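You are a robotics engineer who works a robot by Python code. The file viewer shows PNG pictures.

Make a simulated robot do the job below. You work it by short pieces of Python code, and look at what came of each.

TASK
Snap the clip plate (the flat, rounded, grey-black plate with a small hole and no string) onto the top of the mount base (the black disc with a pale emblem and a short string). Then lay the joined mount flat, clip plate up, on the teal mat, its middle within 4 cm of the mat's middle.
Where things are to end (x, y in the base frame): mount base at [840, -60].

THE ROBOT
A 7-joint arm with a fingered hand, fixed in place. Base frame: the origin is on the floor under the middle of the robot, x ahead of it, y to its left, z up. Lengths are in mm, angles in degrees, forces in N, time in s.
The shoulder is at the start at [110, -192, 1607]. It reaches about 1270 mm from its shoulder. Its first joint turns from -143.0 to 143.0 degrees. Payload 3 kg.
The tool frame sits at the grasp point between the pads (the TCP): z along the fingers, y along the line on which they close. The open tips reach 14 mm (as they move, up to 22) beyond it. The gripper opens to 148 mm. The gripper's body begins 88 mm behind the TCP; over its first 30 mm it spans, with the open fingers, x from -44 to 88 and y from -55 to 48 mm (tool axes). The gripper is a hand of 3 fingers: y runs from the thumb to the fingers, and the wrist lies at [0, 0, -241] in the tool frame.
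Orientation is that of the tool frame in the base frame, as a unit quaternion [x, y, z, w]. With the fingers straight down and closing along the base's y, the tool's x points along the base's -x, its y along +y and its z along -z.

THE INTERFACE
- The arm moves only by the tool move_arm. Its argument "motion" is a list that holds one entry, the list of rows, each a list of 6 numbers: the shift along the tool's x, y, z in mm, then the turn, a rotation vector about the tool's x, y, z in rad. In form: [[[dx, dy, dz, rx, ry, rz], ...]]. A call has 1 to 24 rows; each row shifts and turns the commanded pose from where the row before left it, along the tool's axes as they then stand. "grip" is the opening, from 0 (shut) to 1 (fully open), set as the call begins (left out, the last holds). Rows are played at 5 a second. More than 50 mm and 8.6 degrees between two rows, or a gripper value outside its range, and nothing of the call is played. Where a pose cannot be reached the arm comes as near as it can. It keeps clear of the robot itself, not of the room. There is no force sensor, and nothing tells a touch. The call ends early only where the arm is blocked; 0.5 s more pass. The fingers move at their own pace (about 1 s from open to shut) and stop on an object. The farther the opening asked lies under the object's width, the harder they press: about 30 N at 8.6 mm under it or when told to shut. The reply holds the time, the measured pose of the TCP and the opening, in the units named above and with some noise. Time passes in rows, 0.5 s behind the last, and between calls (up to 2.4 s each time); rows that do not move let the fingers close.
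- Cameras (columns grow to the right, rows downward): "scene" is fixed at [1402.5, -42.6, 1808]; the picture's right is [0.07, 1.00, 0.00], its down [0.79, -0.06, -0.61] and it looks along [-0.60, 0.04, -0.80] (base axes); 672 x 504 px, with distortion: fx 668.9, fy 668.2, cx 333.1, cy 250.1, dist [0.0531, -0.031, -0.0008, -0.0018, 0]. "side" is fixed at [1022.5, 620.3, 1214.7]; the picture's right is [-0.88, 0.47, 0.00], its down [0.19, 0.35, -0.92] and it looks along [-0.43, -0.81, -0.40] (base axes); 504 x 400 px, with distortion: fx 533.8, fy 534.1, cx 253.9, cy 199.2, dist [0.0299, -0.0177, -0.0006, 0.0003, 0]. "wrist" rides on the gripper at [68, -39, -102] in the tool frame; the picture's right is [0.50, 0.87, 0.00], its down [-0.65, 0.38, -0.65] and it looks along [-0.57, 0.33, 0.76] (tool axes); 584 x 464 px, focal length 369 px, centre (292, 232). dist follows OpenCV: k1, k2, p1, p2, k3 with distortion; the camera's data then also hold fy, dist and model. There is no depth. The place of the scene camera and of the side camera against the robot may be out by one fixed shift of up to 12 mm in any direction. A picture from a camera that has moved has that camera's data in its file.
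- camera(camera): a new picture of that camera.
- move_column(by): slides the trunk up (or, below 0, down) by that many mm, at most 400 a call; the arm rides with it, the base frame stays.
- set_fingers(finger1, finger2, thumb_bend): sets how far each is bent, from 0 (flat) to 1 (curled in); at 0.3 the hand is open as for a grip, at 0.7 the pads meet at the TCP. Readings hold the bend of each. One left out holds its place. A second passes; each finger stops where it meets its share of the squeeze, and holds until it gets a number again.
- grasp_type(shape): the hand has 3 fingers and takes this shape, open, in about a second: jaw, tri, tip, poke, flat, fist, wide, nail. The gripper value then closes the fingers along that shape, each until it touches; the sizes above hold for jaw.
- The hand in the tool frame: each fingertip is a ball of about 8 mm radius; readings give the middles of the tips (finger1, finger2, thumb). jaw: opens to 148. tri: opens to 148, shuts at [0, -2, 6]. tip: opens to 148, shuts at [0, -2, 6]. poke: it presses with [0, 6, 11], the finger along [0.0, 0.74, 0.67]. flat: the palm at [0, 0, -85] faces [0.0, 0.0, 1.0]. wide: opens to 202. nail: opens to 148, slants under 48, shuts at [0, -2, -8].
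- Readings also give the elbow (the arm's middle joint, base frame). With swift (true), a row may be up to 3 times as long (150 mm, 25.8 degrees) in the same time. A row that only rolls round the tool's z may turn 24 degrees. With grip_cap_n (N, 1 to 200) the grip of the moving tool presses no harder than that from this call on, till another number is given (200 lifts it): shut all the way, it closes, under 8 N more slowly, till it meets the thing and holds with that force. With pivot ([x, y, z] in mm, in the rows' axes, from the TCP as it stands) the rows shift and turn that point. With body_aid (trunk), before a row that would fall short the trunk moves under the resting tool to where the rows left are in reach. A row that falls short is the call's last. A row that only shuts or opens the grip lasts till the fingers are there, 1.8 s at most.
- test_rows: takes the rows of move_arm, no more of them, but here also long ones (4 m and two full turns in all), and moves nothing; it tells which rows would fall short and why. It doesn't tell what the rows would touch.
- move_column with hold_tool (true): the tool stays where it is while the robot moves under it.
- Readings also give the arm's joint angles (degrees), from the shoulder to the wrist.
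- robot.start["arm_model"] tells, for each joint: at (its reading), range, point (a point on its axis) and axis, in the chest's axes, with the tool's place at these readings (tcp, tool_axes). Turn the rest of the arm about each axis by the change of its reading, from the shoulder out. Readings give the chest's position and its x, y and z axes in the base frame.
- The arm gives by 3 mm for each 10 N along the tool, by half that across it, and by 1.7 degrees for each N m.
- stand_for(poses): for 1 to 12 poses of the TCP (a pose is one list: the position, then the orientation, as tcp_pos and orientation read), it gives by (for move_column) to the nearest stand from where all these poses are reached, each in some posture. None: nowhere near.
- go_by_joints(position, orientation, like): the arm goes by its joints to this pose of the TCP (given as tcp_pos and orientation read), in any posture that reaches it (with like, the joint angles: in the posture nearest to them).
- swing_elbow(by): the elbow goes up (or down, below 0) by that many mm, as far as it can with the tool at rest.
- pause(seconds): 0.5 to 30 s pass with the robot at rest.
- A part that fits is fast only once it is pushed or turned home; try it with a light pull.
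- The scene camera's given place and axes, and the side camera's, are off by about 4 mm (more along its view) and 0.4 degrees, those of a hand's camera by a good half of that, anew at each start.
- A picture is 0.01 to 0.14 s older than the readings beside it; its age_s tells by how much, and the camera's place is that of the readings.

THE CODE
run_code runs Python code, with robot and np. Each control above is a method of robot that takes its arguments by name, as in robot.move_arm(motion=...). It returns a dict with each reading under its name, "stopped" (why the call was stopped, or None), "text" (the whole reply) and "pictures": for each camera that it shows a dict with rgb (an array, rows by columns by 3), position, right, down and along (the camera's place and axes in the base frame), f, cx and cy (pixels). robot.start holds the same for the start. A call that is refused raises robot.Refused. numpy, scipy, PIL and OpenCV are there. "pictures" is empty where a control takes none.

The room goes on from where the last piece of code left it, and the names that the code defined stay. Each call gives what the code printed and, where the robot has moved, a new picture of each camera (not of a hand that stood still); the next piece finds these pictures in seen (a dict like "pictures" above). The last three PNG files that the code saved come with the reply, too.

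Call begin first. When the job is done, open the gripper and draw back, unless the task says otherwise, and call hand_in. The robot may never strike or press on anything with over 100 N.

Request:
begin()

```text
The code runs in /workdir/runs/start0.
t: 0.0
tcp_pos: [695.5, 295.2, 1016.9]
orientation: [0.0, 1.0, -0.001, -0.001]
grip_width: 148.2
shape: jaw
bend: [0.3, 0.3, 0.3]
fingertips: [[70.4, 40.9, 6.2], [-70.9, 40.8, 6.9], [0.4, -81.9, 6.2]]
joint angles: [-19.0, 36.8, -17.2, -12.8, 13.6, -18.8, -46.0]
elbow: [551.2, 159.0, 1479.1]
trunk travel left (down, up): [-725.0, 165.0]
chest position: [3.0, -0.5, 1521.6]
chest axes: [[1.0, 0.0002, -0.002], [-0.0002, 1.0, -0.0001], [0.002, 0.0001, 1.0]]
at 0 s; pictures: scene, wrist, side
```

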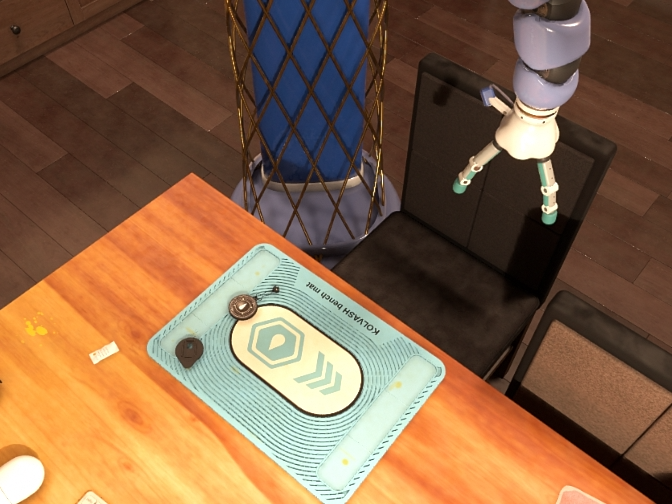

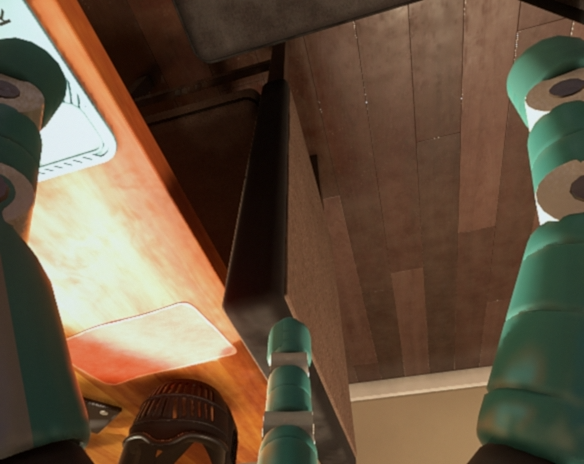

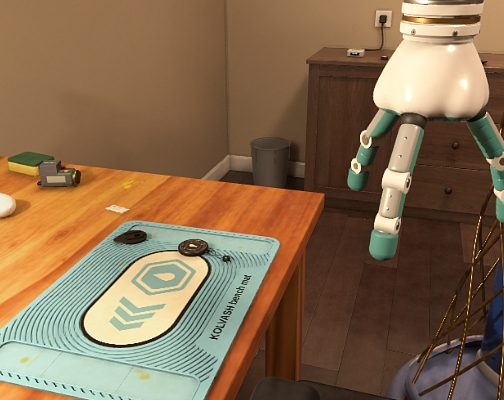

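```python
from PIL import Image
import cv2
S=robot.start
print({k:v for k,v in S.items() if k not in('pictures','text')})
for c,p in S['pictures'].items():
    print(c,{k:v for k,v in p.items() if k!='rgb'})
def crop(p,box,name,s=6):
    im=Image.fromarray(p['rgb']).crop(box)
    im.resize((im.width*s,im.height*s),Image.BICUBIC).save(name)
crop(S['pictures']['scene'],(150,260,310,390),'a.png')
crop(S['pictures']['side'],(100,210,250,280),'b.png')
```

```text
{'stopped': None, 't': 0.0, 'tcp_pos': [695.5, 295.2, 1016.9], 'orientation': [0.0, 1.0, -0.001, -0.001], 'grip_width': 148.2, 'shape': 'jaw', 'bend': [0.3, 0.3, 0.3], 'fingertips': [[70.4, 40.9, 6.2], [-70.9, 40.8, 6.9], [0.4, -81.9, 6.2]], 'joint angles': [-19.0, 36.8, -17.2, -12.8, 13.6, -18.8, -46.0], 'elbow': [551.2, 159.0, 1479.1], 'trunk travel left (down, up)': [-725.0, 165.0], 'chest position': [3.0, -0.5, 1521.6], 'chest axes': [[1.0, 0.0002, -0.002], [-0.0002, 1.0, -0.0001], [0.002, 0.0001, 1.0]], 'arm_model': {'at': [-18.97, 36.81, -17.21, -12.83, 13.62, -18.83, -45.95], 'range': [[-141.0, 141.0], [-24.0, 37.0], [-36.0, 36.0], [-17.0, 37.0], [-164.0, 164.0], [-39.0, 39.0], [-172.0, 172.0]], 'point': [[106.8, -192.2, 85.3], [224.4, -151.9, -85.6], [354.5, -82.2, -31.1], [547.4, 158.1, -42.1], [595.2, 204.2, -85.9], [689.6, 295.2, -261.3], [689.8, 295.2, -321.3]], 'axis': [[0.002, 0.0001, -1.0], [0.9754, -2.837, 0.0017], [0.6636, 0.2271, -1.873], [3.075, -2.4317, 0.7947], [0.6008, 0.5799, -0.5502], [2.0864, -2.1557, 0.0061], [0.003, 0.0, -1.0]], 'slides': [False, False, False, False, False, False, False], 'tcp': [690.3, 295.2, -501.9], 'tool_axes': [[-1.0, -0.0003, -0.003], [-0.0003, 1.0, 0.0], [0.003, 0.0, -1.0]]}}
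scene {'position': array([1402.5,  -42.6, 1808. ]), 'right': array([0.0739, 0.9973, 0.    ]), 'down': array([ 0.7939, -0.0589, -0.6051]), 'along': array([-0.6035,  0.0447, -0.7961]), 'f': 668.9, 'cx': 333.1, 'cy': 250.1, 'fy': 668.2, 'dist': array([ 0.0531, -0.031 , -0.0008, -0.0018,  0.    ]), 'model': 'radial', 'age_s': 0.044}
wrist {'position': array([ 627.2,  256.8, 1119.8]), 'right': array([-4.999e-01,  8.661e-01, -6.000e-04]), 'down': array([0.656 , 0.3791, 0.6526]), 'along': array([ 0.5654,  0.3258, -0.7576]), 'f': 369.1, 'cx': 292.0, 'cy': 232.0, 'age_s': 0.042}
side {'position': array([1022.5,  620.3, 1214.7]), 'right': array([-0.8848,  0.466 ,  0.    ]), 'down': array([ 0.1856,  0.3523, -0.9173]), 'along': array([-0.4275, -0.8116, -0.3982]), 'f': 533.8, 'cx': 253.9, 'cy': 199.2, 'fy': 534.1, 'dist': array([ 0.0299, -0.0177, -0.0006,  0.0003,  0.    ]), 'model': 'radial', 'age_s': 0.045}
at 0 s; pictures: a.png, b.png
```

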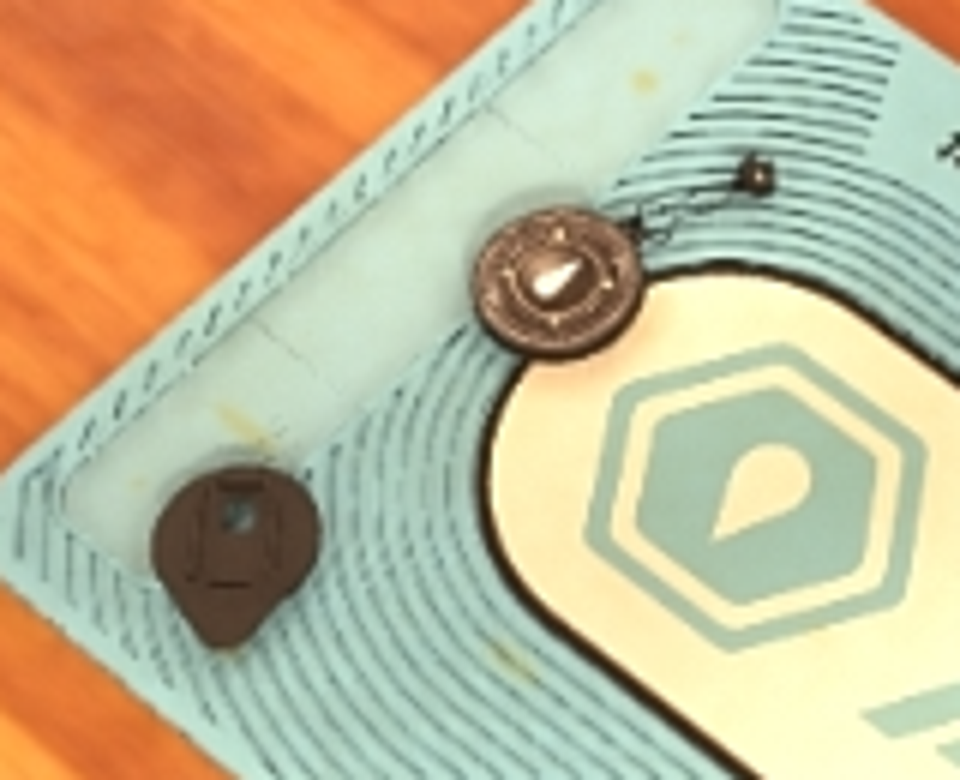

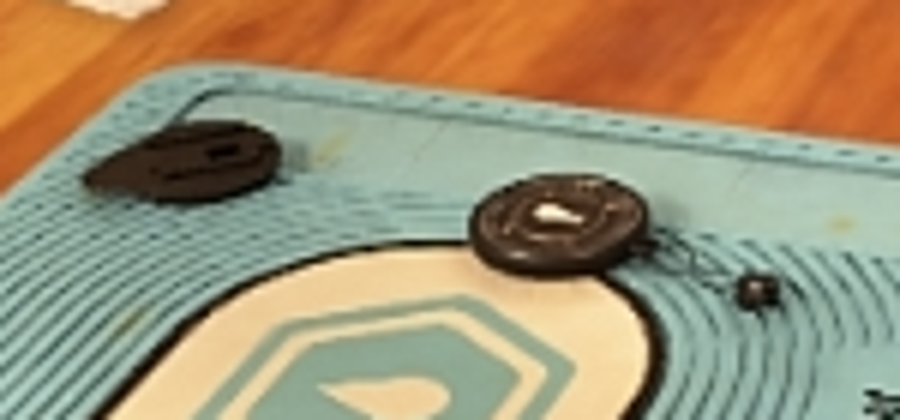

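```python
from scipy.spatial.transform import Rotation as Rot
def ray(p,u,v):
    K=np.array([[p['f'],0,p['cx']],[0,p.get('fy',p['f']),p['cy']],[0,0,1]])
    d=np.array(p.get('dist',np.zeros(5)),float)
    x,y=cv2.undistortPoints(np.array([[[u,v]]],float),K,d)[0,0]
    r=x*np.array(p['right'])+y*np.array(p['down'])+np.array(p['along'])
    return np.array(p['position'],float),r/np.linalg.norm(r)
def proj(p,X):
    X=np.atleast_2d(np.array(X,float))-p['position']
    C=np.stack([X@p['right'],X@p['down'],X@p['along']],1)
    K=np.array([[p['f'],0,p['cx']],[0,p.get('fy',p['f']),p['cy']],[0,0,1]])
    d=np.array(p.get('dist',np.zeros(5)),float)
    return cv2.projectPoints(C,np.zeros(3),np.zeros(3),K,d)[0][:,0]
def onz(p,u,v,z):
    o,r=ray(p,u,v); return o+r*(z-o[2])/r[2]
def tri(*obs):
    A=np.zeros((3,3));b=np.zeros(3);R=[]
    for p,u,v in obs:
        o,r=ray(p,u,v);M=np.eye(3)-np.outer(r,r);A+=M;b+=M@o;R.append((o,M))
    X=np.linalg.solve(A,b)
    return X,[round(float(np.linalg.norm(M@(X-o))),2) for o,M in R]
np.set_printoptions(precision=2,suppress=True)
sc=S['pictures']['scene'];sd=S['pictures']['side']
print('base',tri((sc,150+557/6-.5,260+278/6-.5),(sd,100+557/6-.5,210+215/6-.5)))
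print('hole',tri((sc,150+238/6-.5,260+512/6-.5),(sd,100+222/6-.5,210+152/6-.5)))
print('tip',tri((sc,150+225/6-.5,260+650/6-.5),(sd,100+84/6-.5,210+180/6-.5)))
print('bead',tri((sc,150+757/6-.5,260+175/6-.5),(sd,100+757/6-.5,210+290/6-.5)))
print('tablecorner',tri((sc,191.5,173),(sd,325,194)))
print('emblem tip',tri((sc,150+715/6-.5,260+541/6-.5),(sd,100+318/6-.5,210+386/6-.5)))
```

```text
base (array([ 732.46, -159.39,  769.54]), [1.24, 1.24])
hole (array([ 804.8 , -251.94,  765.66]), [1.7, 1.7])
tip (array([ 847.72, -253.35,  764.94]), [0.36, 0.36])
bead (array([696.86, -98.06, 766.07]), [1.3, 1.3])
tablecorner (array([ 372.72, -273.03,  753.37]), [0.87, 0.87])
emblem tip (array([ 820.81, -113.36,  761.02]), [0.18, 0.18])
at 0 s; pictures: none, as the robot has not moved
```

```python
cur=dict(S)
def upd(r):
    global cur
    cur=r
    return r
def pose(r=None):
    r=r or cur
    return np.array(r['tcp_pos'],float),Rot.from_quat(r['orientation'])
def Rdown(yaw):
    return Rot.from_euler('z',yaw,degrees=True)*Rot.from_quat([0,1,0,0])
def rows_to(p0,R0,p1,R1,step=40,astep=7,n=None):
    rv=(R0.inv()*R1).as_rotvec()
    if n is None:
        n=int(max(1,np.ceil(np.linalg.norm(p1-p0)/step),np.ceil(np.degrees(np.linalg.norm(rv))/astep)))
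    rows=[];R=R0
    for i in range(n):
        d=R.inv().apply((p1-p0)/n)
        rows.append([float(x) for x in list(d)+list(rv/n)])
        R=R*Rot.from_rotvec(rv/n)
    return rows
def brief(r):
    p,R=pose(r)
    e=(R*Rdown(0).inv()).as_euler('ZYX',degrees=True)
    print('t',r['t'],'p',p,'ypr',e,'w',r['grip_width'],'stop',r['stopped'],'j',r['joint angles'])
def goto(p1,R1=None,step=40,astep=7,show=True,**kw):
    p0,R0=pose()
    if R1 is None:R1=R0
    rows=rows_to(p0,R0,np.array(p1,float),R1,step,astep)
    for i in range(0,len(rows),24):
        r=upd(robot.move_arm(motion=[rows[i:i+24]],**kw))
        if r['stopped']:break
    if show:brief(r)
    return r
def test(p1,R1):
    p0,R0=pose()
    return robot.test_rows(motion=[rows_to(p0,R0,np.array(p1,float),R1,60,10)[:24]])['text']
for yaw in(0,-45,-90,45,90):
    print(yaw,test([780,-200,900],Rdown(yaw)))
print(robot.stand_for(poses=[[780,-200,900,0,1,0,0],[820,-250,765,0,1,0,0],[730,-160,765,0,1,0,0],[840,-60,765,0,1,0,0]])['text'])
```

```text
0 every row is in reach
fingertips at the last pose, as now bent (base frame): [[707.0, -159.0, 895.0], [849.0, -159.0, 895.0], [778.0, -282.0, 894.0]]
-45 every row is in reach
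fingertips at the last pose, as now bent (base frame): [[757.0, -121.0, 894.0], [857.0, -221.0, 895.0], [720.0, -258.0, 894.0]]
-90 every row is in reach
fingertips at the last pose, as now bent (base frame): [[819.0, -129.0, 895.0], [819.0, -271.0, 894.0], [696.0, -200.0, 894.0]]
45 every row is in reach
fingertips at the last pose, as now bent (base frame): [[699.0, -221.0, 894.0], [799.0, -121.0, 895.0], [836.0, -258.0, 894.0]]
90 every row is in reach
fingertips at the last pose, as now bent (base frame): [[737.0, -271.0, 894.0], [737.0, -129.0, 894.0], [860.0, -200.0, 895.0]]
by: -100.0
at 0 s; pictures: scene, wrist, side
```

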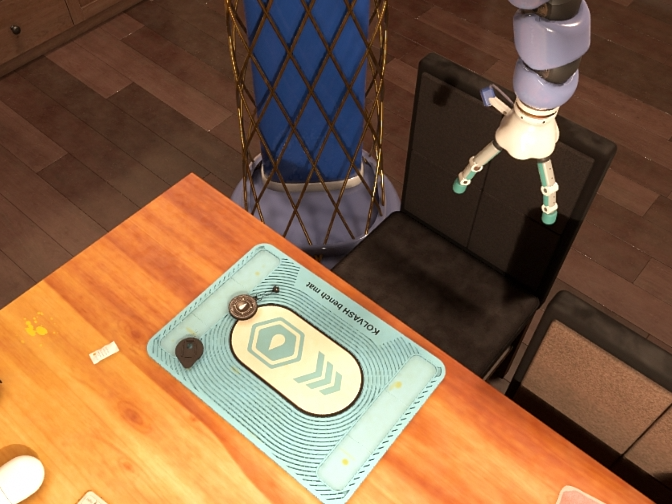

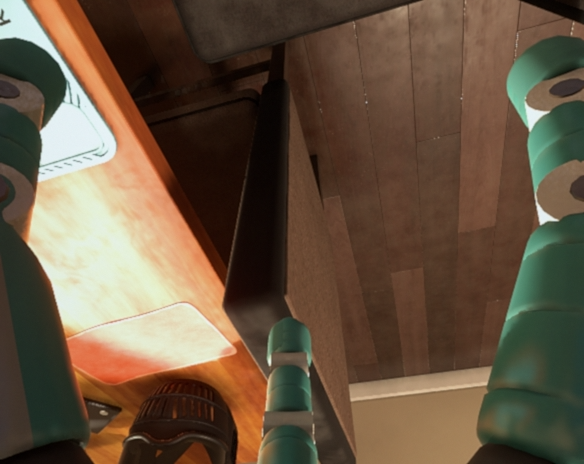

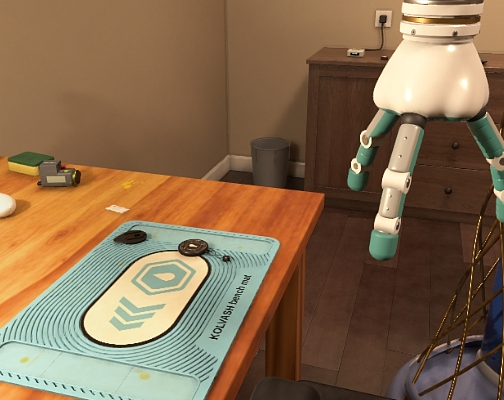

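```python
goto([740,-190,1020],Rdown(0))
r=upd(robot.move_column(by=-150));brief(r)
```

```text
t 10.1 p [ 721.3    8.7 1016.8] ypr [ 0.11 -0.34  0.46] w 148.2 stop None j [-51.5, 10.7, 36.7, 19.6, 67.1, -39.2, -51.2]
t 12.6 p [720.8   8.9 867.5] ypr [ 0.11 -0.34  0.46] w 148.2 stop None j [-50.4, 10.8, 36.0, 19.9, 66.4, -39.4, -50.9]
at 13 s; pictures: scene, wrist, side
```

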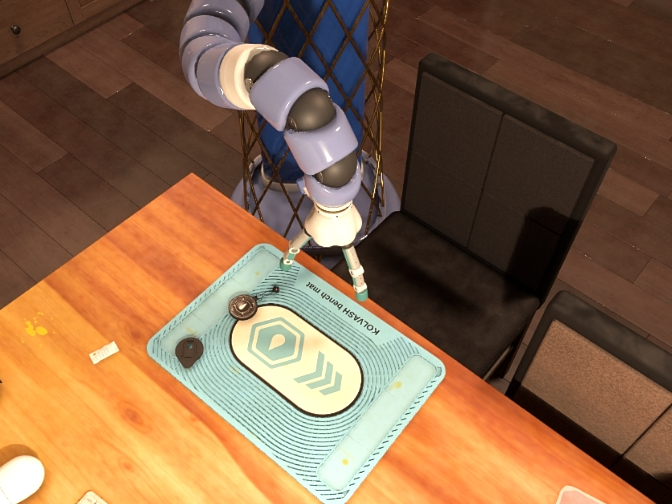

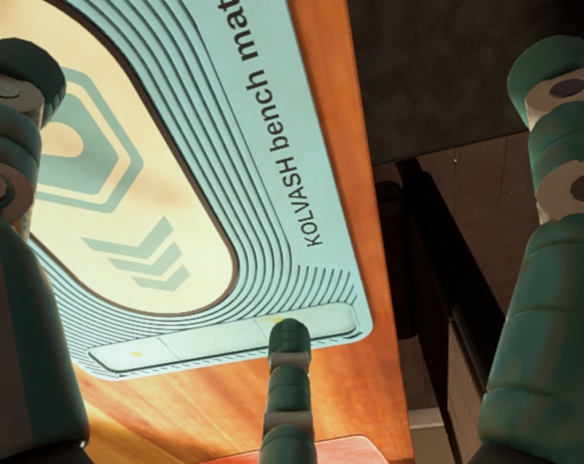

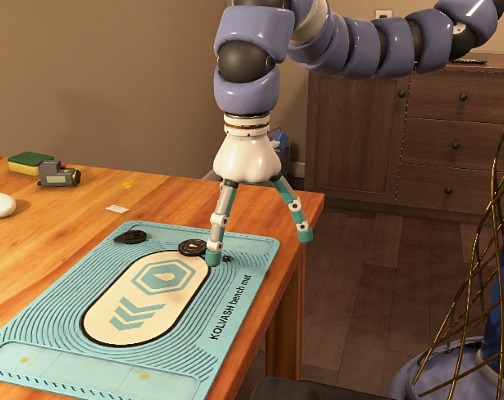

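```python
print(cur['text'])
for P in ([740,-190,870],[800,-230,870],[800,-230,820],[820,-250,770],[732,-160,770],[840,-60,770]):
    print(P,test(P,Rdown(0)))
```

```text
t: 12.6
tcp_pos: [720.8, 8.9, 867.5]
orientation: [-0.001, 1.0, 0.004, 0.003]
grip_width: 148.2
shape: jaw
bend: [0.3, 0.3, 0.3]
fingertips: [[70.4, 40.9, 6.2], [-70.9, 40.8, 6.9], [0.4, -81.9, 6.2]]
joint angles: [-50.4, 10.8, 36.0, 19.9, 66.4, -39.4, -50.9]
elbow: [515.7, -154.8, 1114.0]
trunk travel left (down, up): [-575.0, 315.0]
chest position: [3.0, -1.5, 1374.9]
chest axes: [[1.0, 0.0, -0.0017], [0.0, 1.0, 0.0009], [0.0017, -0.0009, 1.0]]
[740, -190, 870] would fall short: row 3 (row 3: joint 3, 6 at its end (1 is at the shoulder); short by 13.0 mm and 1.0 degrees; the last pose is in reach with the trunk moved by 50.0 mm; with body_aid the robot looks for a place from which the rows are in reach)
fingertips at the last pose, as now bent (base frame): [[669.0, -148.0, 862.0], [811.0, -148.0, 863.0], [739.0, -271.0, 862.0]]
[800, -230, 870] every row is in reach
fingertips at the last pose, as now bent (base frame): [[729.0, -188.0, 863.0], [871.0, -189.0, 863.0], [799.0, -311.0, 863.0]]
[800, -230, 820] every row is in reach
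fingertips at the last pose, as now bent (base frame): [[729.0, -188.0, 813.0], [871.0, -188.0, 813.0], [800.0, -311.0, 813.0]]
[820, -250, 770] every row is in reach
fingertips at the last pose, as now bent (base frame): [[749.0, -208.0, 763.0], [891.0, -208.0, 763.0], [820.0, -331.0, 763.0]]
[732, -160, 770] every row is in reach
fingertips at the last pose, as now bent (base frame): [[661.0, -118.0, 762.0], [803.0, -118.0, 763.0], [732.0, -241.0, 762.0]]
[840, -60, 770] every row is in reach
fingertips at the last pose, as now bent (base frame): [[769.0, -18.0, 763.0], [911.0, -19.0, 764.0], [840.0, -141.0, 763.0]]
at 13 s; pictures: scene, wrist, side
```

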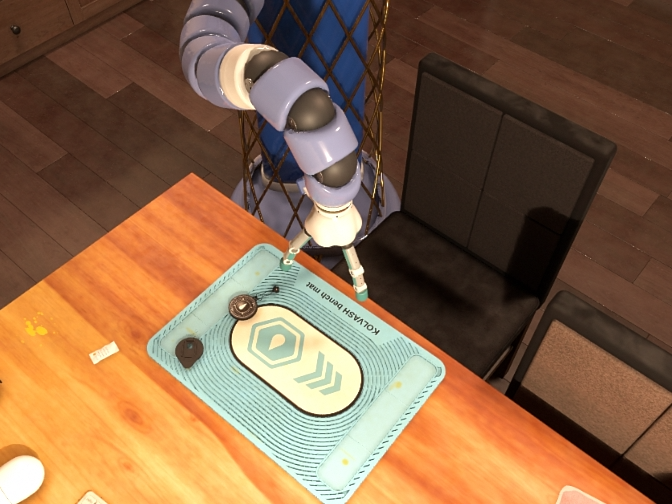

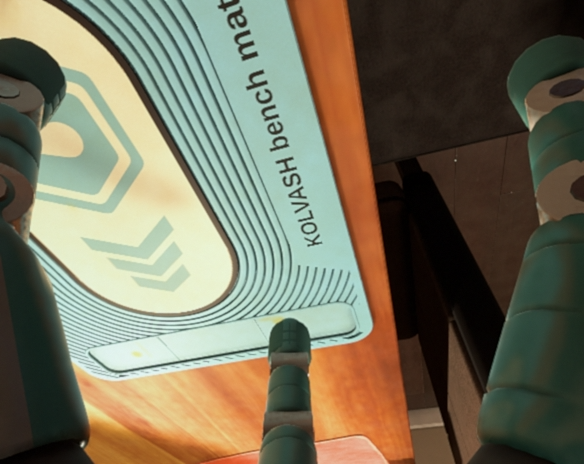

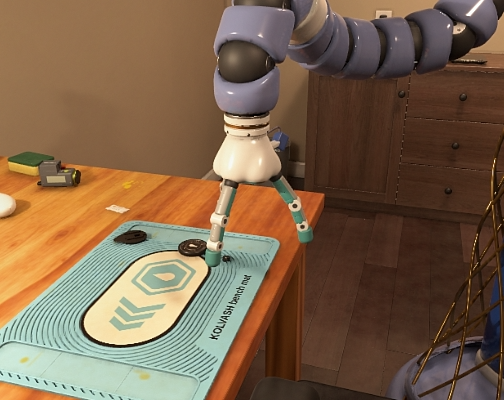

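```python
r=upd(robot.move_column(by=30));brief(r)
_goto=goto
def goto(p1,R1=None,step=40,astep=7,show=True,**kw):
    r=_goto(p1,R1,step,astep,show,**kw)
    e=np.linalg.norm(pose(r)[0]-np.array(p1))
    if e>5: print('SHORT',e,r['text'])
    return r
goto([790,-120,850],Rdown(0))
goto([790,-268,815],Rdown(0))
def cam(c='wrist'):
    r=robot.camera(camera=c);return r['pictures'][c]
w1=cam()
def zoom(p,X,half=40,name='a.png',s=None,gam=1):
    u,v=proj(p,X)[0];u0=int(u)-half;v0=int(v)-half
    s=s or max(1,960//(2*half))
    a=(255*(p['rgb']/255.)**gam).astype(np.uint8)
    im=Image.fromarray(a).crop((u0,v0,u0+2*half,v0+2*half)).resize((2*half*s,2*half*s),Image.BICUBIC)
    im.save(name);print(name,'origin',u0,v0,'scale',s)
    return u0,v0,s
zoom(w1,[820,-252,765],80,gam=.6)
```

```text
t 13.6 p [719.7   9.2 896. ] ypr [ 0.23 -0.34  0.57] w 148.2 stop None j [-50.3, 10.9, 35.9, 19.9, 66.2, -39.5, -50.9]
t 15.2 p [ 791.3 -118.1  850.6] ypr [-0.46 -0.46  0.23] w 148.2 stop None j [-42.9, 12.9, 32.8, 16.2, 51.8, -38.3, -72.3]
t 16.8 p [ 788.6 -269.1  816.5] ypr [ 0.23  0.12 -0.23] w 148.2 stop None j [-34.9, 12.3, 33.0, 13.9, 49.9, -36.1, -88.5]
a.png origin 213 125 scale 6
at 17 s; pictures: scene, wrist, side, a.png
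```

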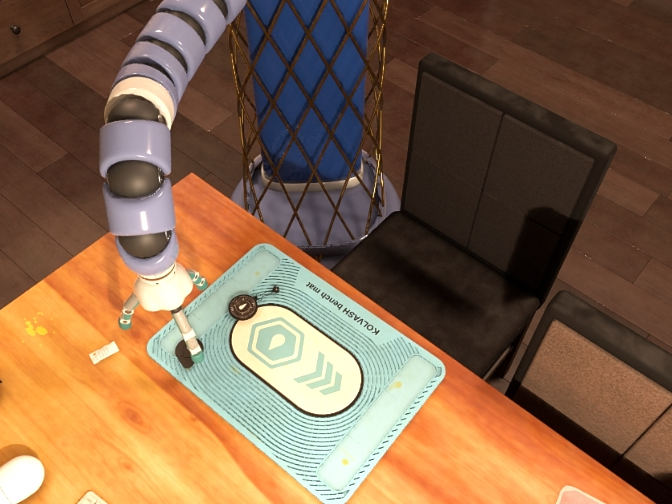

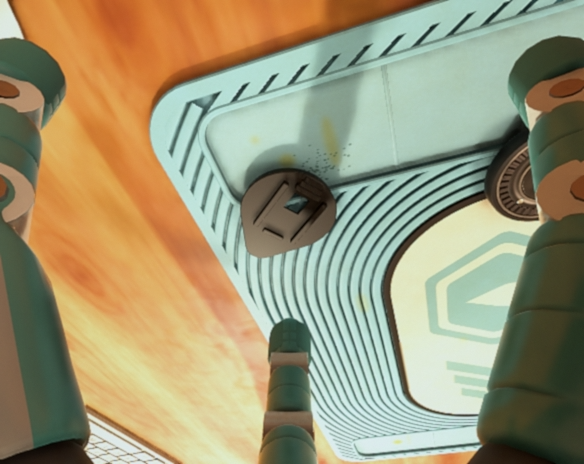

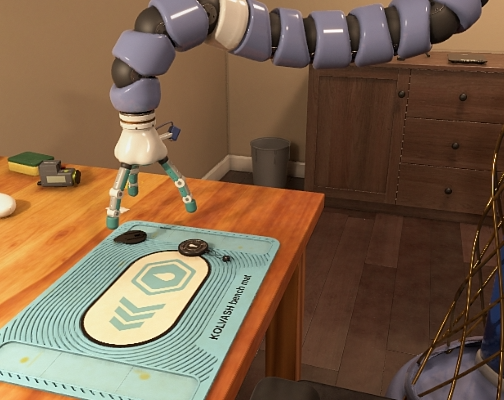

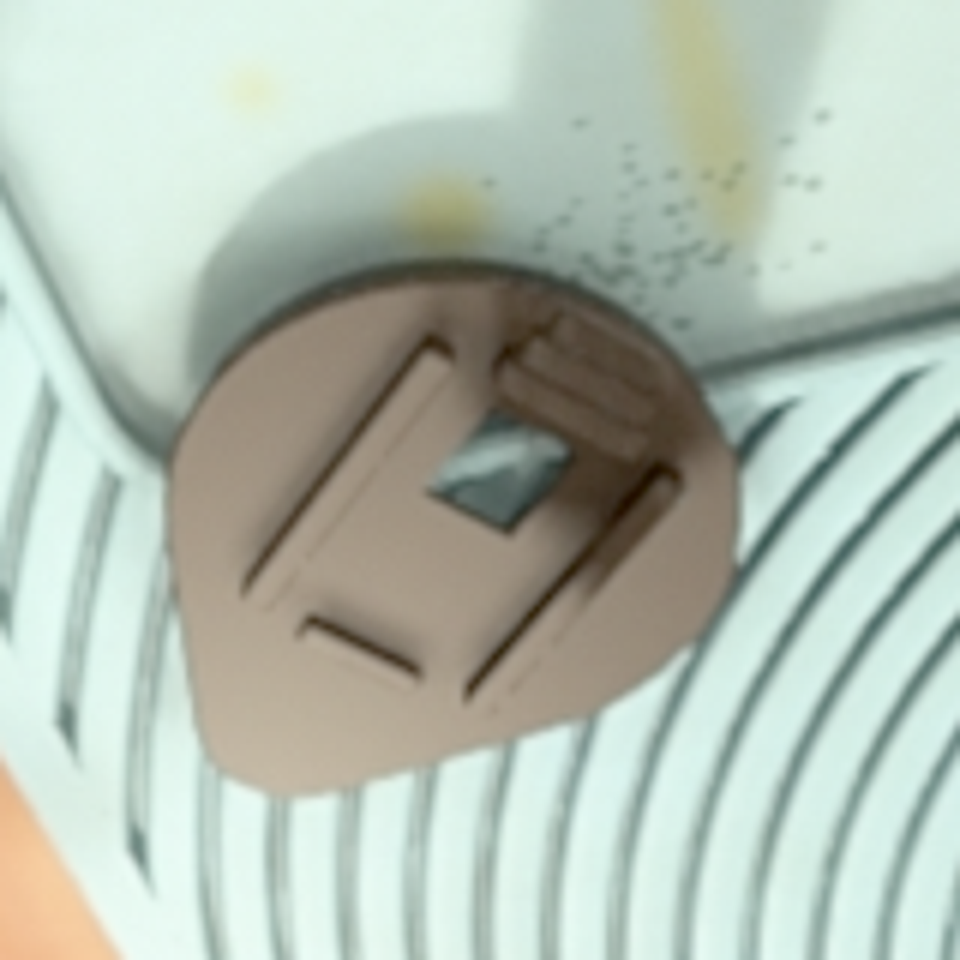

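```python
goto([730,-170,812],Rdown(0))
w2=cam()
zoom(w2,[732,-159,768],90,gam=.6)
```

```text
t 17.9 p [ 730.7 -170.6  810.8] ypr [0.   0.23 0.  ] w 148.2 stop None j [-32.0, 8.5, 32.7, 20.5, 62.2, -37.3, -65.9]
a.png origin 222 76 scale 5
at 18 s; pictures: scene, wrist, side, a.png
```

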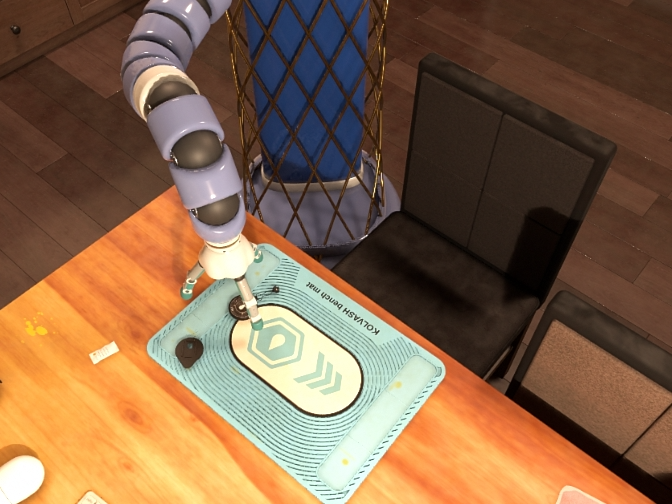

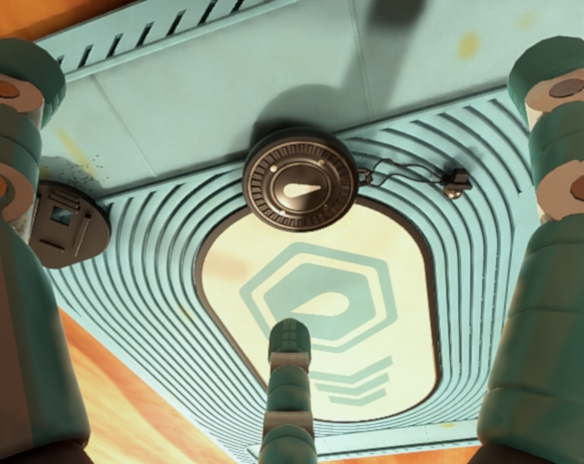

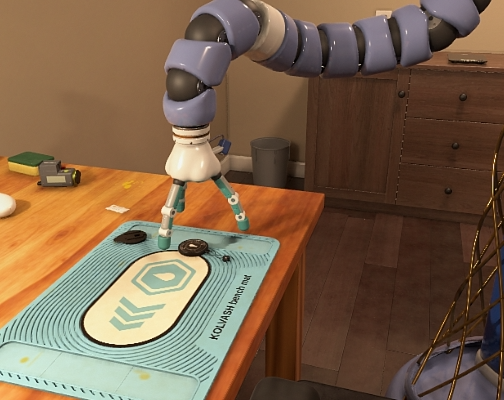

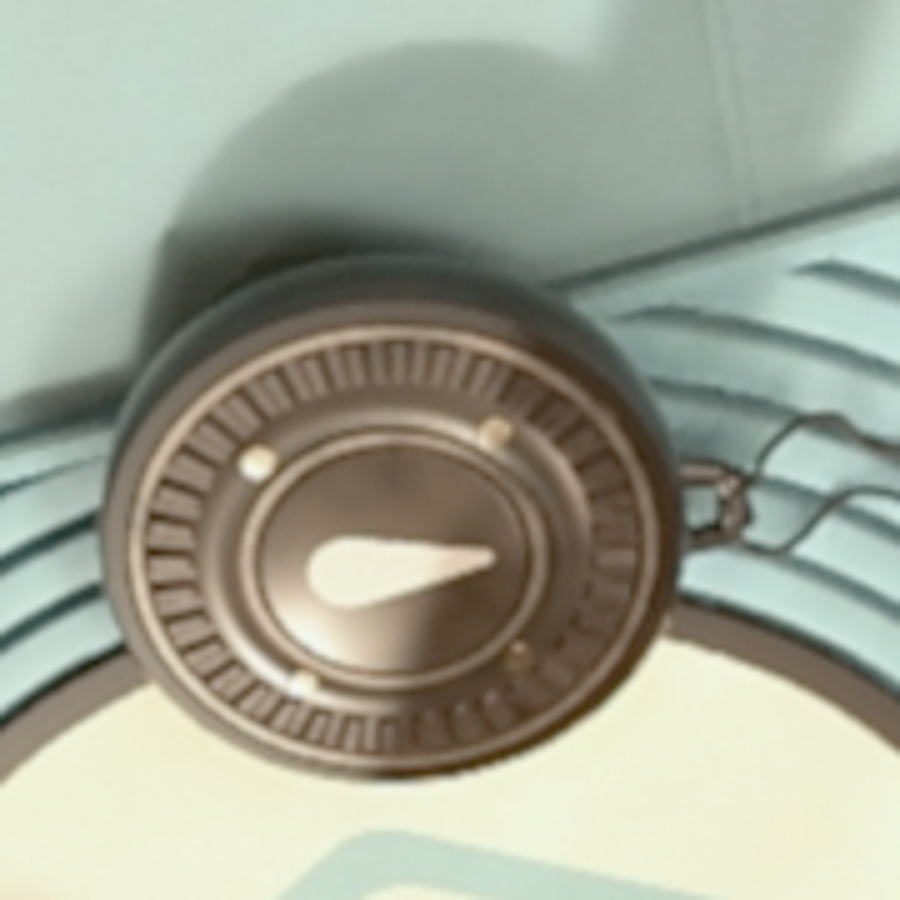

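```python
views={'p0':w1,'b0':w2}
def look(X,yaw,z=805,back=15):
    R=Rdown(yaw)
    d=R.apply([68,-39,0]);d/=np.linalg.norm(d)
    P=np.array([X[0],X[1],z])+d*back
    goto(P,R,astep=8)
    return cam()
PL=np.array([818,-252,765.]);BA=np.array([732,-159,769.])
views['b1']=look(BA,-70)
views['p1']=look(PL,-70)
zoom(views['b1'],BA,90,'a.png',gam=.6)
zoom(views['p1'],PL,90,'b.png',gam=.6)
```

```text
t 20.3 p [ 719.4 -149.7  804.8] ypr [-69.96   0.09  -0.07] w 148.2 stop None j [-30.2, 8.5, 31.6, 21.9, 62.2, -38.1, 8.0]
t 21.8 p [ 807.3 -242.3  806.7] ypr [-70.21   0.23   0.12] w 148.2 stop None j [-35.0, 13.8, 30.1, 12.9, 43.1, -35.5, -19.0]
a.png origin 202 99 scale 5
b.png origin 200 88 scale 5
at 22 s; pictures: scene, wrist, side, a.png, b.png
```

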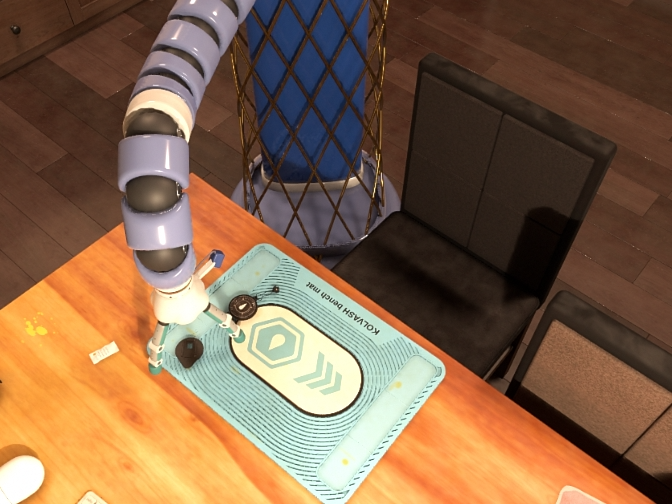

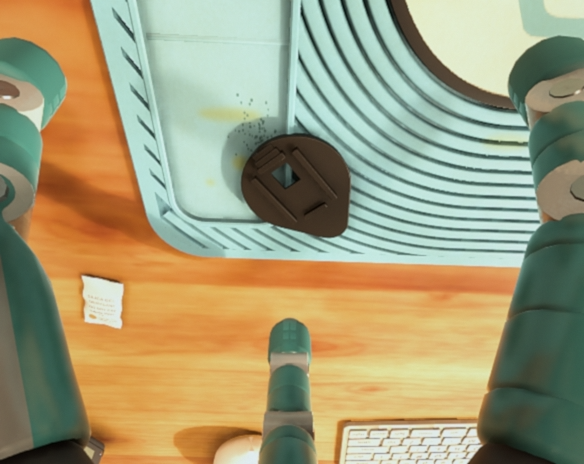

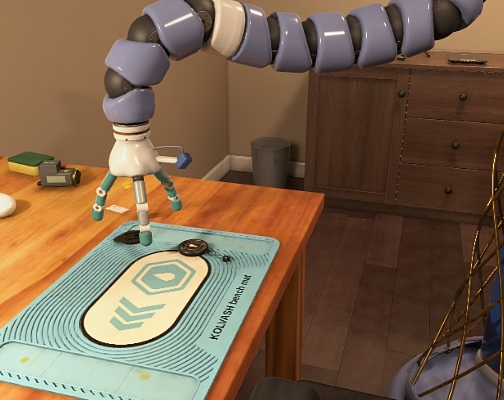

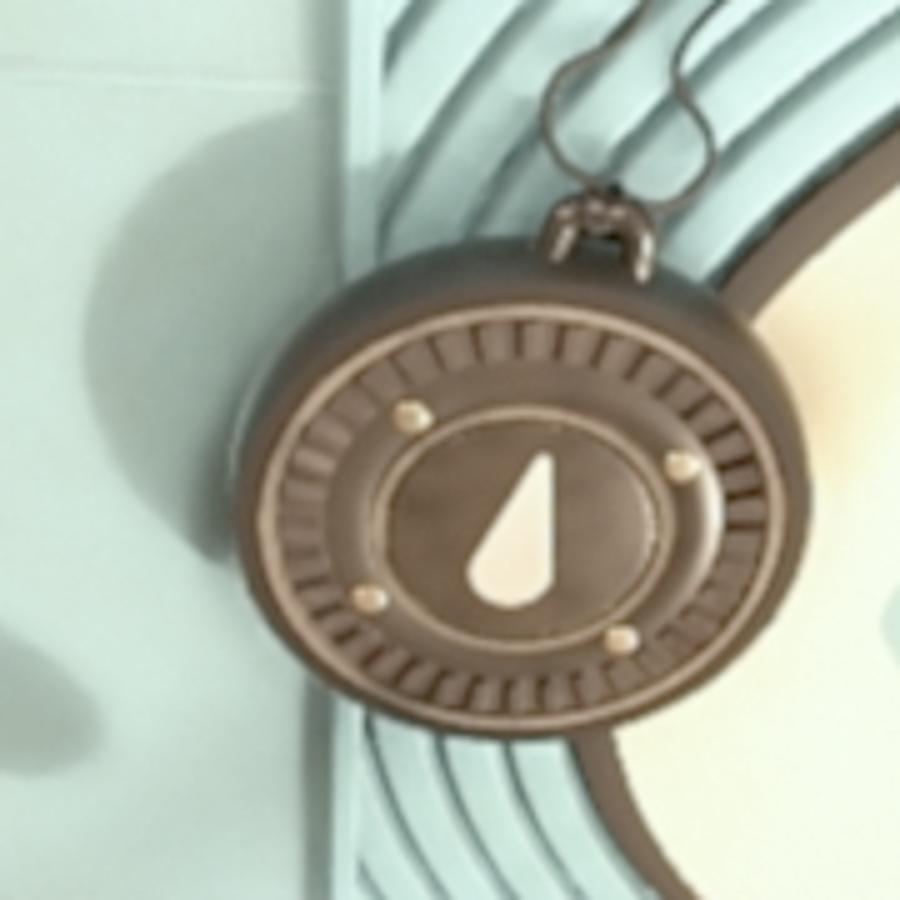

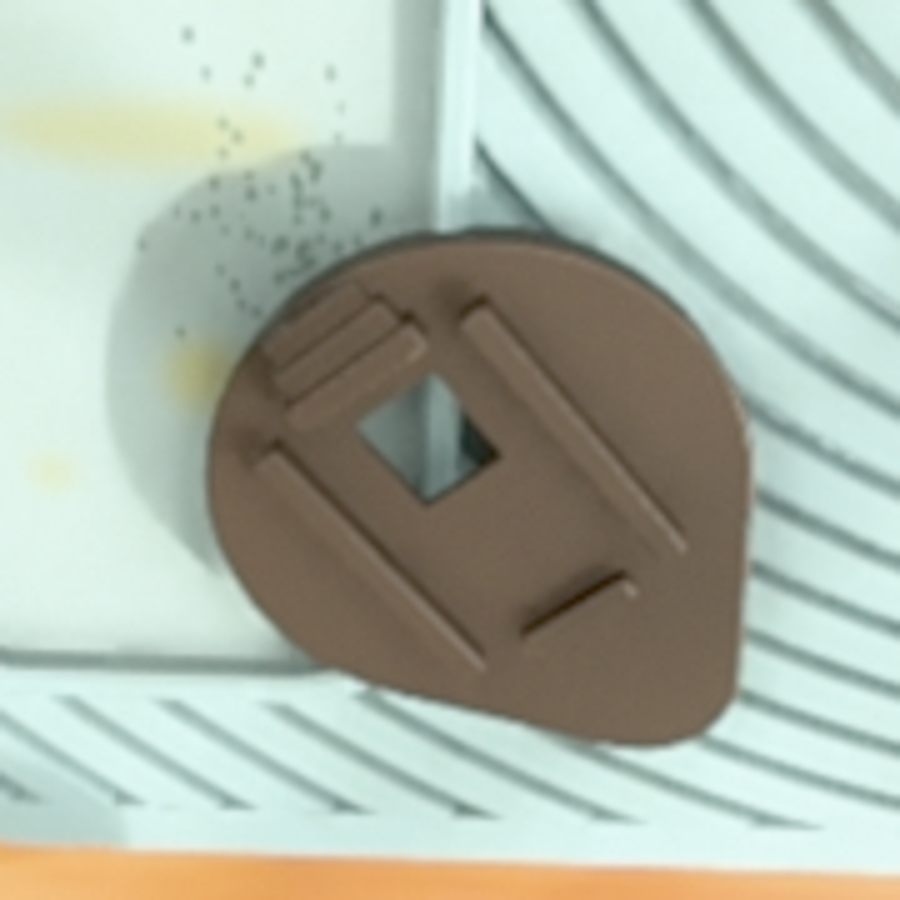

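```python
views['p2']=look(PL,-170)
views['b2']=look(BA,-170)
zoom(views['b2'],BA,90,'a.png',gam=.6)
zoom(views['p2'],PL,90,'b.png',gam=.6)
```

```text
t 25.6 p [ 829.4 -243.   805.1] ypr [-169.79    0.22    0.13] w 148.2 stop None j [-47.3, 19.9, 33.3, 3.9, 27.7, -30.6, 65.0]
t 28.5 p [ 744.7 -146.3  806.9] ypr [-170.24    0.11    0.01] w 148.2 stop None j [-43.1, 8.3, 36.7, 17.4, 65.6, -35.8, 102.7]
a.png origin 204 99 scale 5
b.png origin 199 94 scale 5
at 29 s; pictures: scene, wrist, side, a.png, b.png
```

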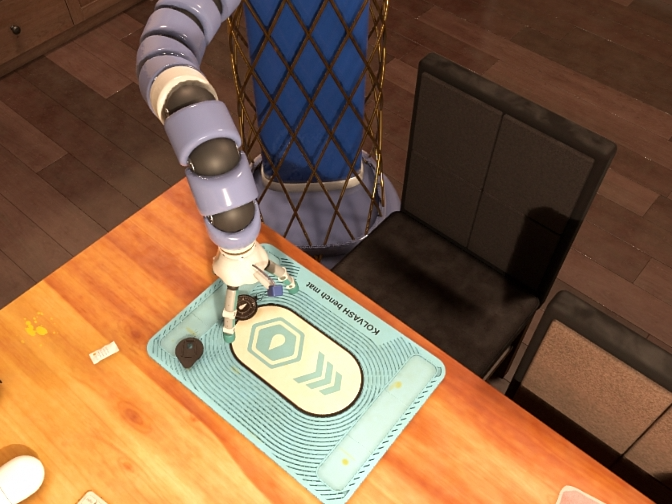

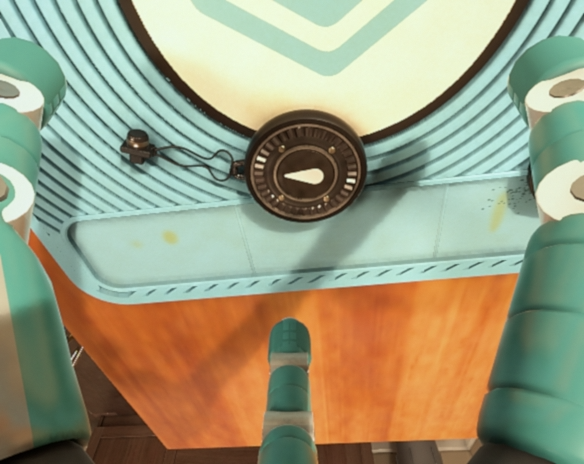

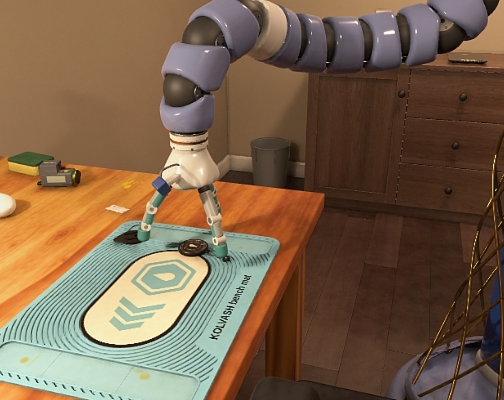

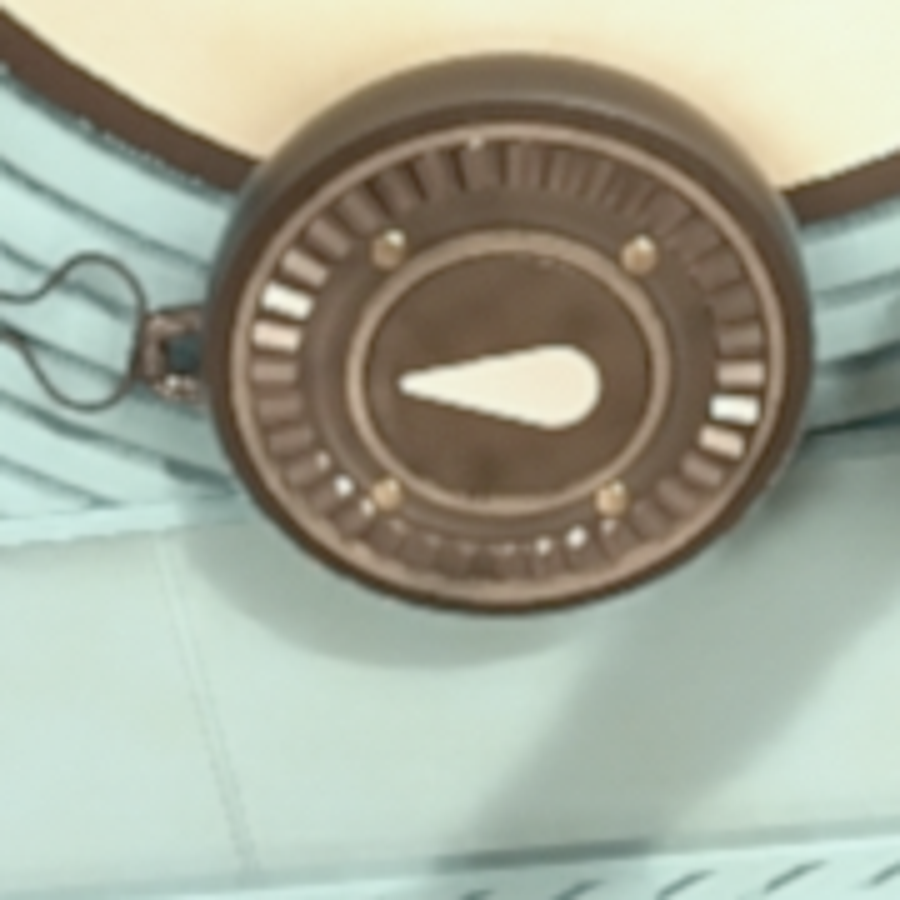

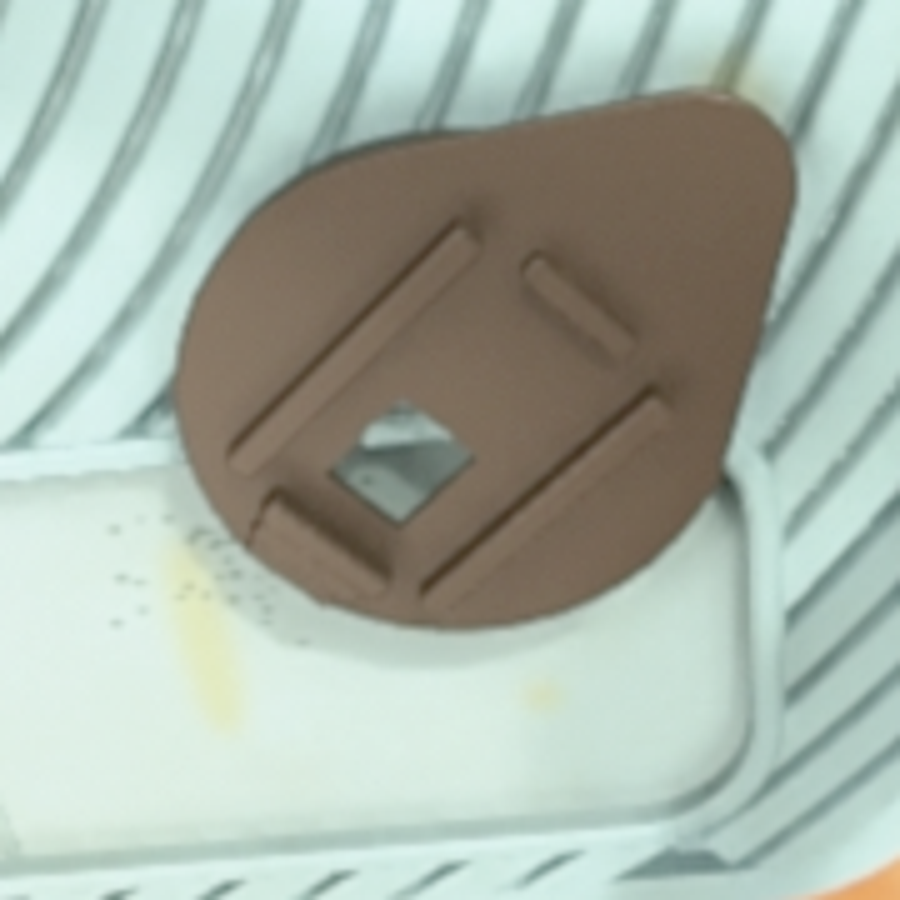

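```python
org={'b0':(222,76,5),'b1':(202,99,5),'b2':(204,99,5),'p0':(213,125,6),'p1':(200,88,5),'p2':(199,94,5)}
def uv(k,x,y):
    u0,v0,s=org[k];return u0+x/s-.5,v0+y/s-.5
pts={'A':{'b0':(258,463),'b1':(369,598),'b2':(611,497)},
'B':{'b0':(496,432),'b1':(411,416),'b2':(386,494)},
'C':{'b0':(518,655),'b1':(682,465),'b2':(388,251)},
'D':{'b0':(304,686),'b1':(621,639),'b2':(639,254)},
'etip':{'b0':(496,555),'b1':(547,451),'b2':(399,384)},
'h1':{'p0':(428,490),'p1':(428,507),'p2':(476,457)},
'h2':{'p0':(508,533),'p1':(498,455),'p2':(405,398)},
'h3':{'p0':(573,453),'p1':(435,372),'p2':(331,470)},
'h4':{'p0':(497,410),'p1':(357,427),'p2':(401,524)},
'ys':{'p0':(252,88),'p1':(50,470),'p2':(541,695)},
}
for n,o in pts.items():
    print(n,tri(*[(views[k],*uv(k,*xy)) for k,xy in o.items()]))
for k,v in views.items():print(k,v['position'],v['along'],v['age_s'])
```

```text
A (array([ 738.89, -174.1 ,  770.58]), [1.34, 0.94, 1.77])
B (array([ 725.95, -157.65,  770.7 ]), [1.13, 1.01, 1.68])
C (array([ 745.45, -142.5 ,  770.49]), [1.13, 1.04, 1.8])
D (array([ 758.52, -158.76,  770.59]), [1.3, 1.12, 1.67])
etip (array([ 736.32, -150.84,  771.2 ]), [1.28, 0.86, 1.6])
h1 (array([ 820.19, -255.65,  766.7 ]), [1.7, 1.24, 2.52])
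h2 (array([ 820.65, -247.22,  766.23]), [1.99, 1.53, 2.78])
h3 (array([ 810.58, -246.54,  766.2 ]), [2.24, 1.11, 2.58])
h4 (array([ 809.95, -254.9 ,  766.8 ]), [1.77, 1.3, 2.36])
ys (array([ 797.82, -283.76,  759.22]), [2.06, 1.25, 2.53])
p0 [ 722.5 -309.5  918.1] [ 0.56  0.33 -0.76] 0.024
b0 [ 662.1 -210.2  912.9] [ 0.57  0.33 -0.76] 0.048
b1 [660.1 -99.2 907.5] [ 0.5  -0.42 -0.76] 0.031
p1 [ 748.7 -193.   908.1] [ 0.5  -0.42 -0.76] 0.044
p2 [ 890.1 -192.3  907.8] [-0.5  -0.42 -0.76] 0.034
b2 [804.9 -96.6 910. ] [-0.5  -0.42 -0.76] 0.043
at 29 s; pictures: none, as the robot has not moved
```

```python
from scipy.optimize import least_squares
def corr(p,c,dv=None):
    M=np.stack([p['right'],p['down'],p['along']],1)
    U,_,Vt=np.linalg.svd(M);M=U@Vt
    q=dict(p);q['position']=np.array(p['position'])+M@c[:3]
    M2=M@Rot.from_rotvec(np.radians(c[3:6])).as_matrix()
    if dv is not None:
        q['position']=q['position']+dv[:3];M2=Rot.from_rotvec(np.radians(dv[3:])).as_matrix()@M2
    q['right'],q['down'],q['along']=M2.T
    return q
def bundle(pts):
    names=list(pts);vk=sorted({k for o in pts.values() for k in o})
    X0=np.array([tri(*[(views[k],*uv(k,*xy)) for k,xy in pts[n].items()])[0] for n in names])
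    def res(x):
        c=x[:6];dv=x[6:6+6*len(vk)].reshape(-1,6);X=x[6+6*len(vk):].reshape(-1,3)
        V={k:corr(views[k],c,dv[i]) for i,k in enumerate(vk)}
        r=[c[:3]/2,c[3:]/.25,(dv[:,:3]/.5).ravel(),(dv[:,3:]/.12).ravel()]
        for i,n in enumerate(names):
            for k,xy in pts[n].items(): r.append((proj(V[k],X[i])[0]-uv(k,*xy))/.5)
        return np.concatenate(r)
    s=least_squares(res,np.r_[np.zeros(6+6*len(vk)),X0.ravel()])
    x=s.x
    print('cost',s.cost,'cam',x[:6]);print(x[6:6+6*len(vk)].reshape(-1,6))
    X=dict(zip(names,x[6+6*len(vk):].reshape(-1,3)))
    for n in names:print(n,X[n])
    return x[:6],{k:corr(views[k],x[:6],x[6+6*i:12+6*i]) for i,k in enumerate(vk)},X
CC,V,X=bundle(pts)
def ortho(p,c,z,half=40,s=10,gam=.6):
    # top view; image right = +y, down = +x
    n=int(2*half*s);g=(np.arange(n)+.5)/s-half
    yy,xx=np.meshgrid(g+c[1],g+c[0])
    q=proj(p,np.stack([xx.ravel(),yy.ravel(),np.full(n*n,z)],1)).reshape(n,n,2).astype(np.float32)
    a=(255*(p['rgb']/255.)**gam).astype(np.uint8)
    im=cv2.remap(a,q[...,0],q[...,1],cv2.INTER_CUBIC)
    for t in range(-int(half//10*10),int(half)+1,10):
        i=int((t+half)*s)
        for t2 in range(-int(half//10*10),int(half)+1,10):
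            cv2.drawMarker(im,(i,int((t2+half)*s)),(255,0,0),cv2.MARKER_CROSS,14 if t==0 and t2==0 else 5,1)
    return im
Image.fromarray(np.hstack([ortho(V[k],[825,-251],X['h1'][2],40,6) for k in('p0','p1','p2')])).save('a.png')
Image.fromarray(np.hstack([ortho(V[k],[742,-158],X['A'][2],40,6) for k in('b0','b1','b2')])).save('b.png')
```

```text
cost 8.697479530649053 cam [ 1.41  0.67  0.59 -0.03  0.13  0.05]
[[ 0.25 -0.19 -0.06 -0.02 -0.02 -0.04]
 [-0.1   0.05  0.04  0.    0.    0.01]
 [-0.14  0.14  0.03  0.01  0.02 -0.02]
 [-0.09  0.08  0.07  0.02  0.01  0.01]
 [ 0.05  0.24 -0.14  0.04  0.01  0.03]
 [ 0.04 -0.32  0.07 -0.05 -0.01  0.01]]
A [ 739.5  -173.35  772.1 ]
B [ 726.62 -157.11  772.24]
C [ 745.89 -142.09  772.11]
D [ 758.89 -158.14  772.21]
etip [ 736.87 -150.36  772.77]
h1 [ 820.86 -254.96  768.1 ]
h2 [ 821.25 -246.63  767.61]
h3 [ 811.25 -245.96  767.56]
h4 [ 810.69 -254.27  768.13]
ys [ 798.78 -282.91  760.44]
at 29 s; pictures: a.png, b.png
```

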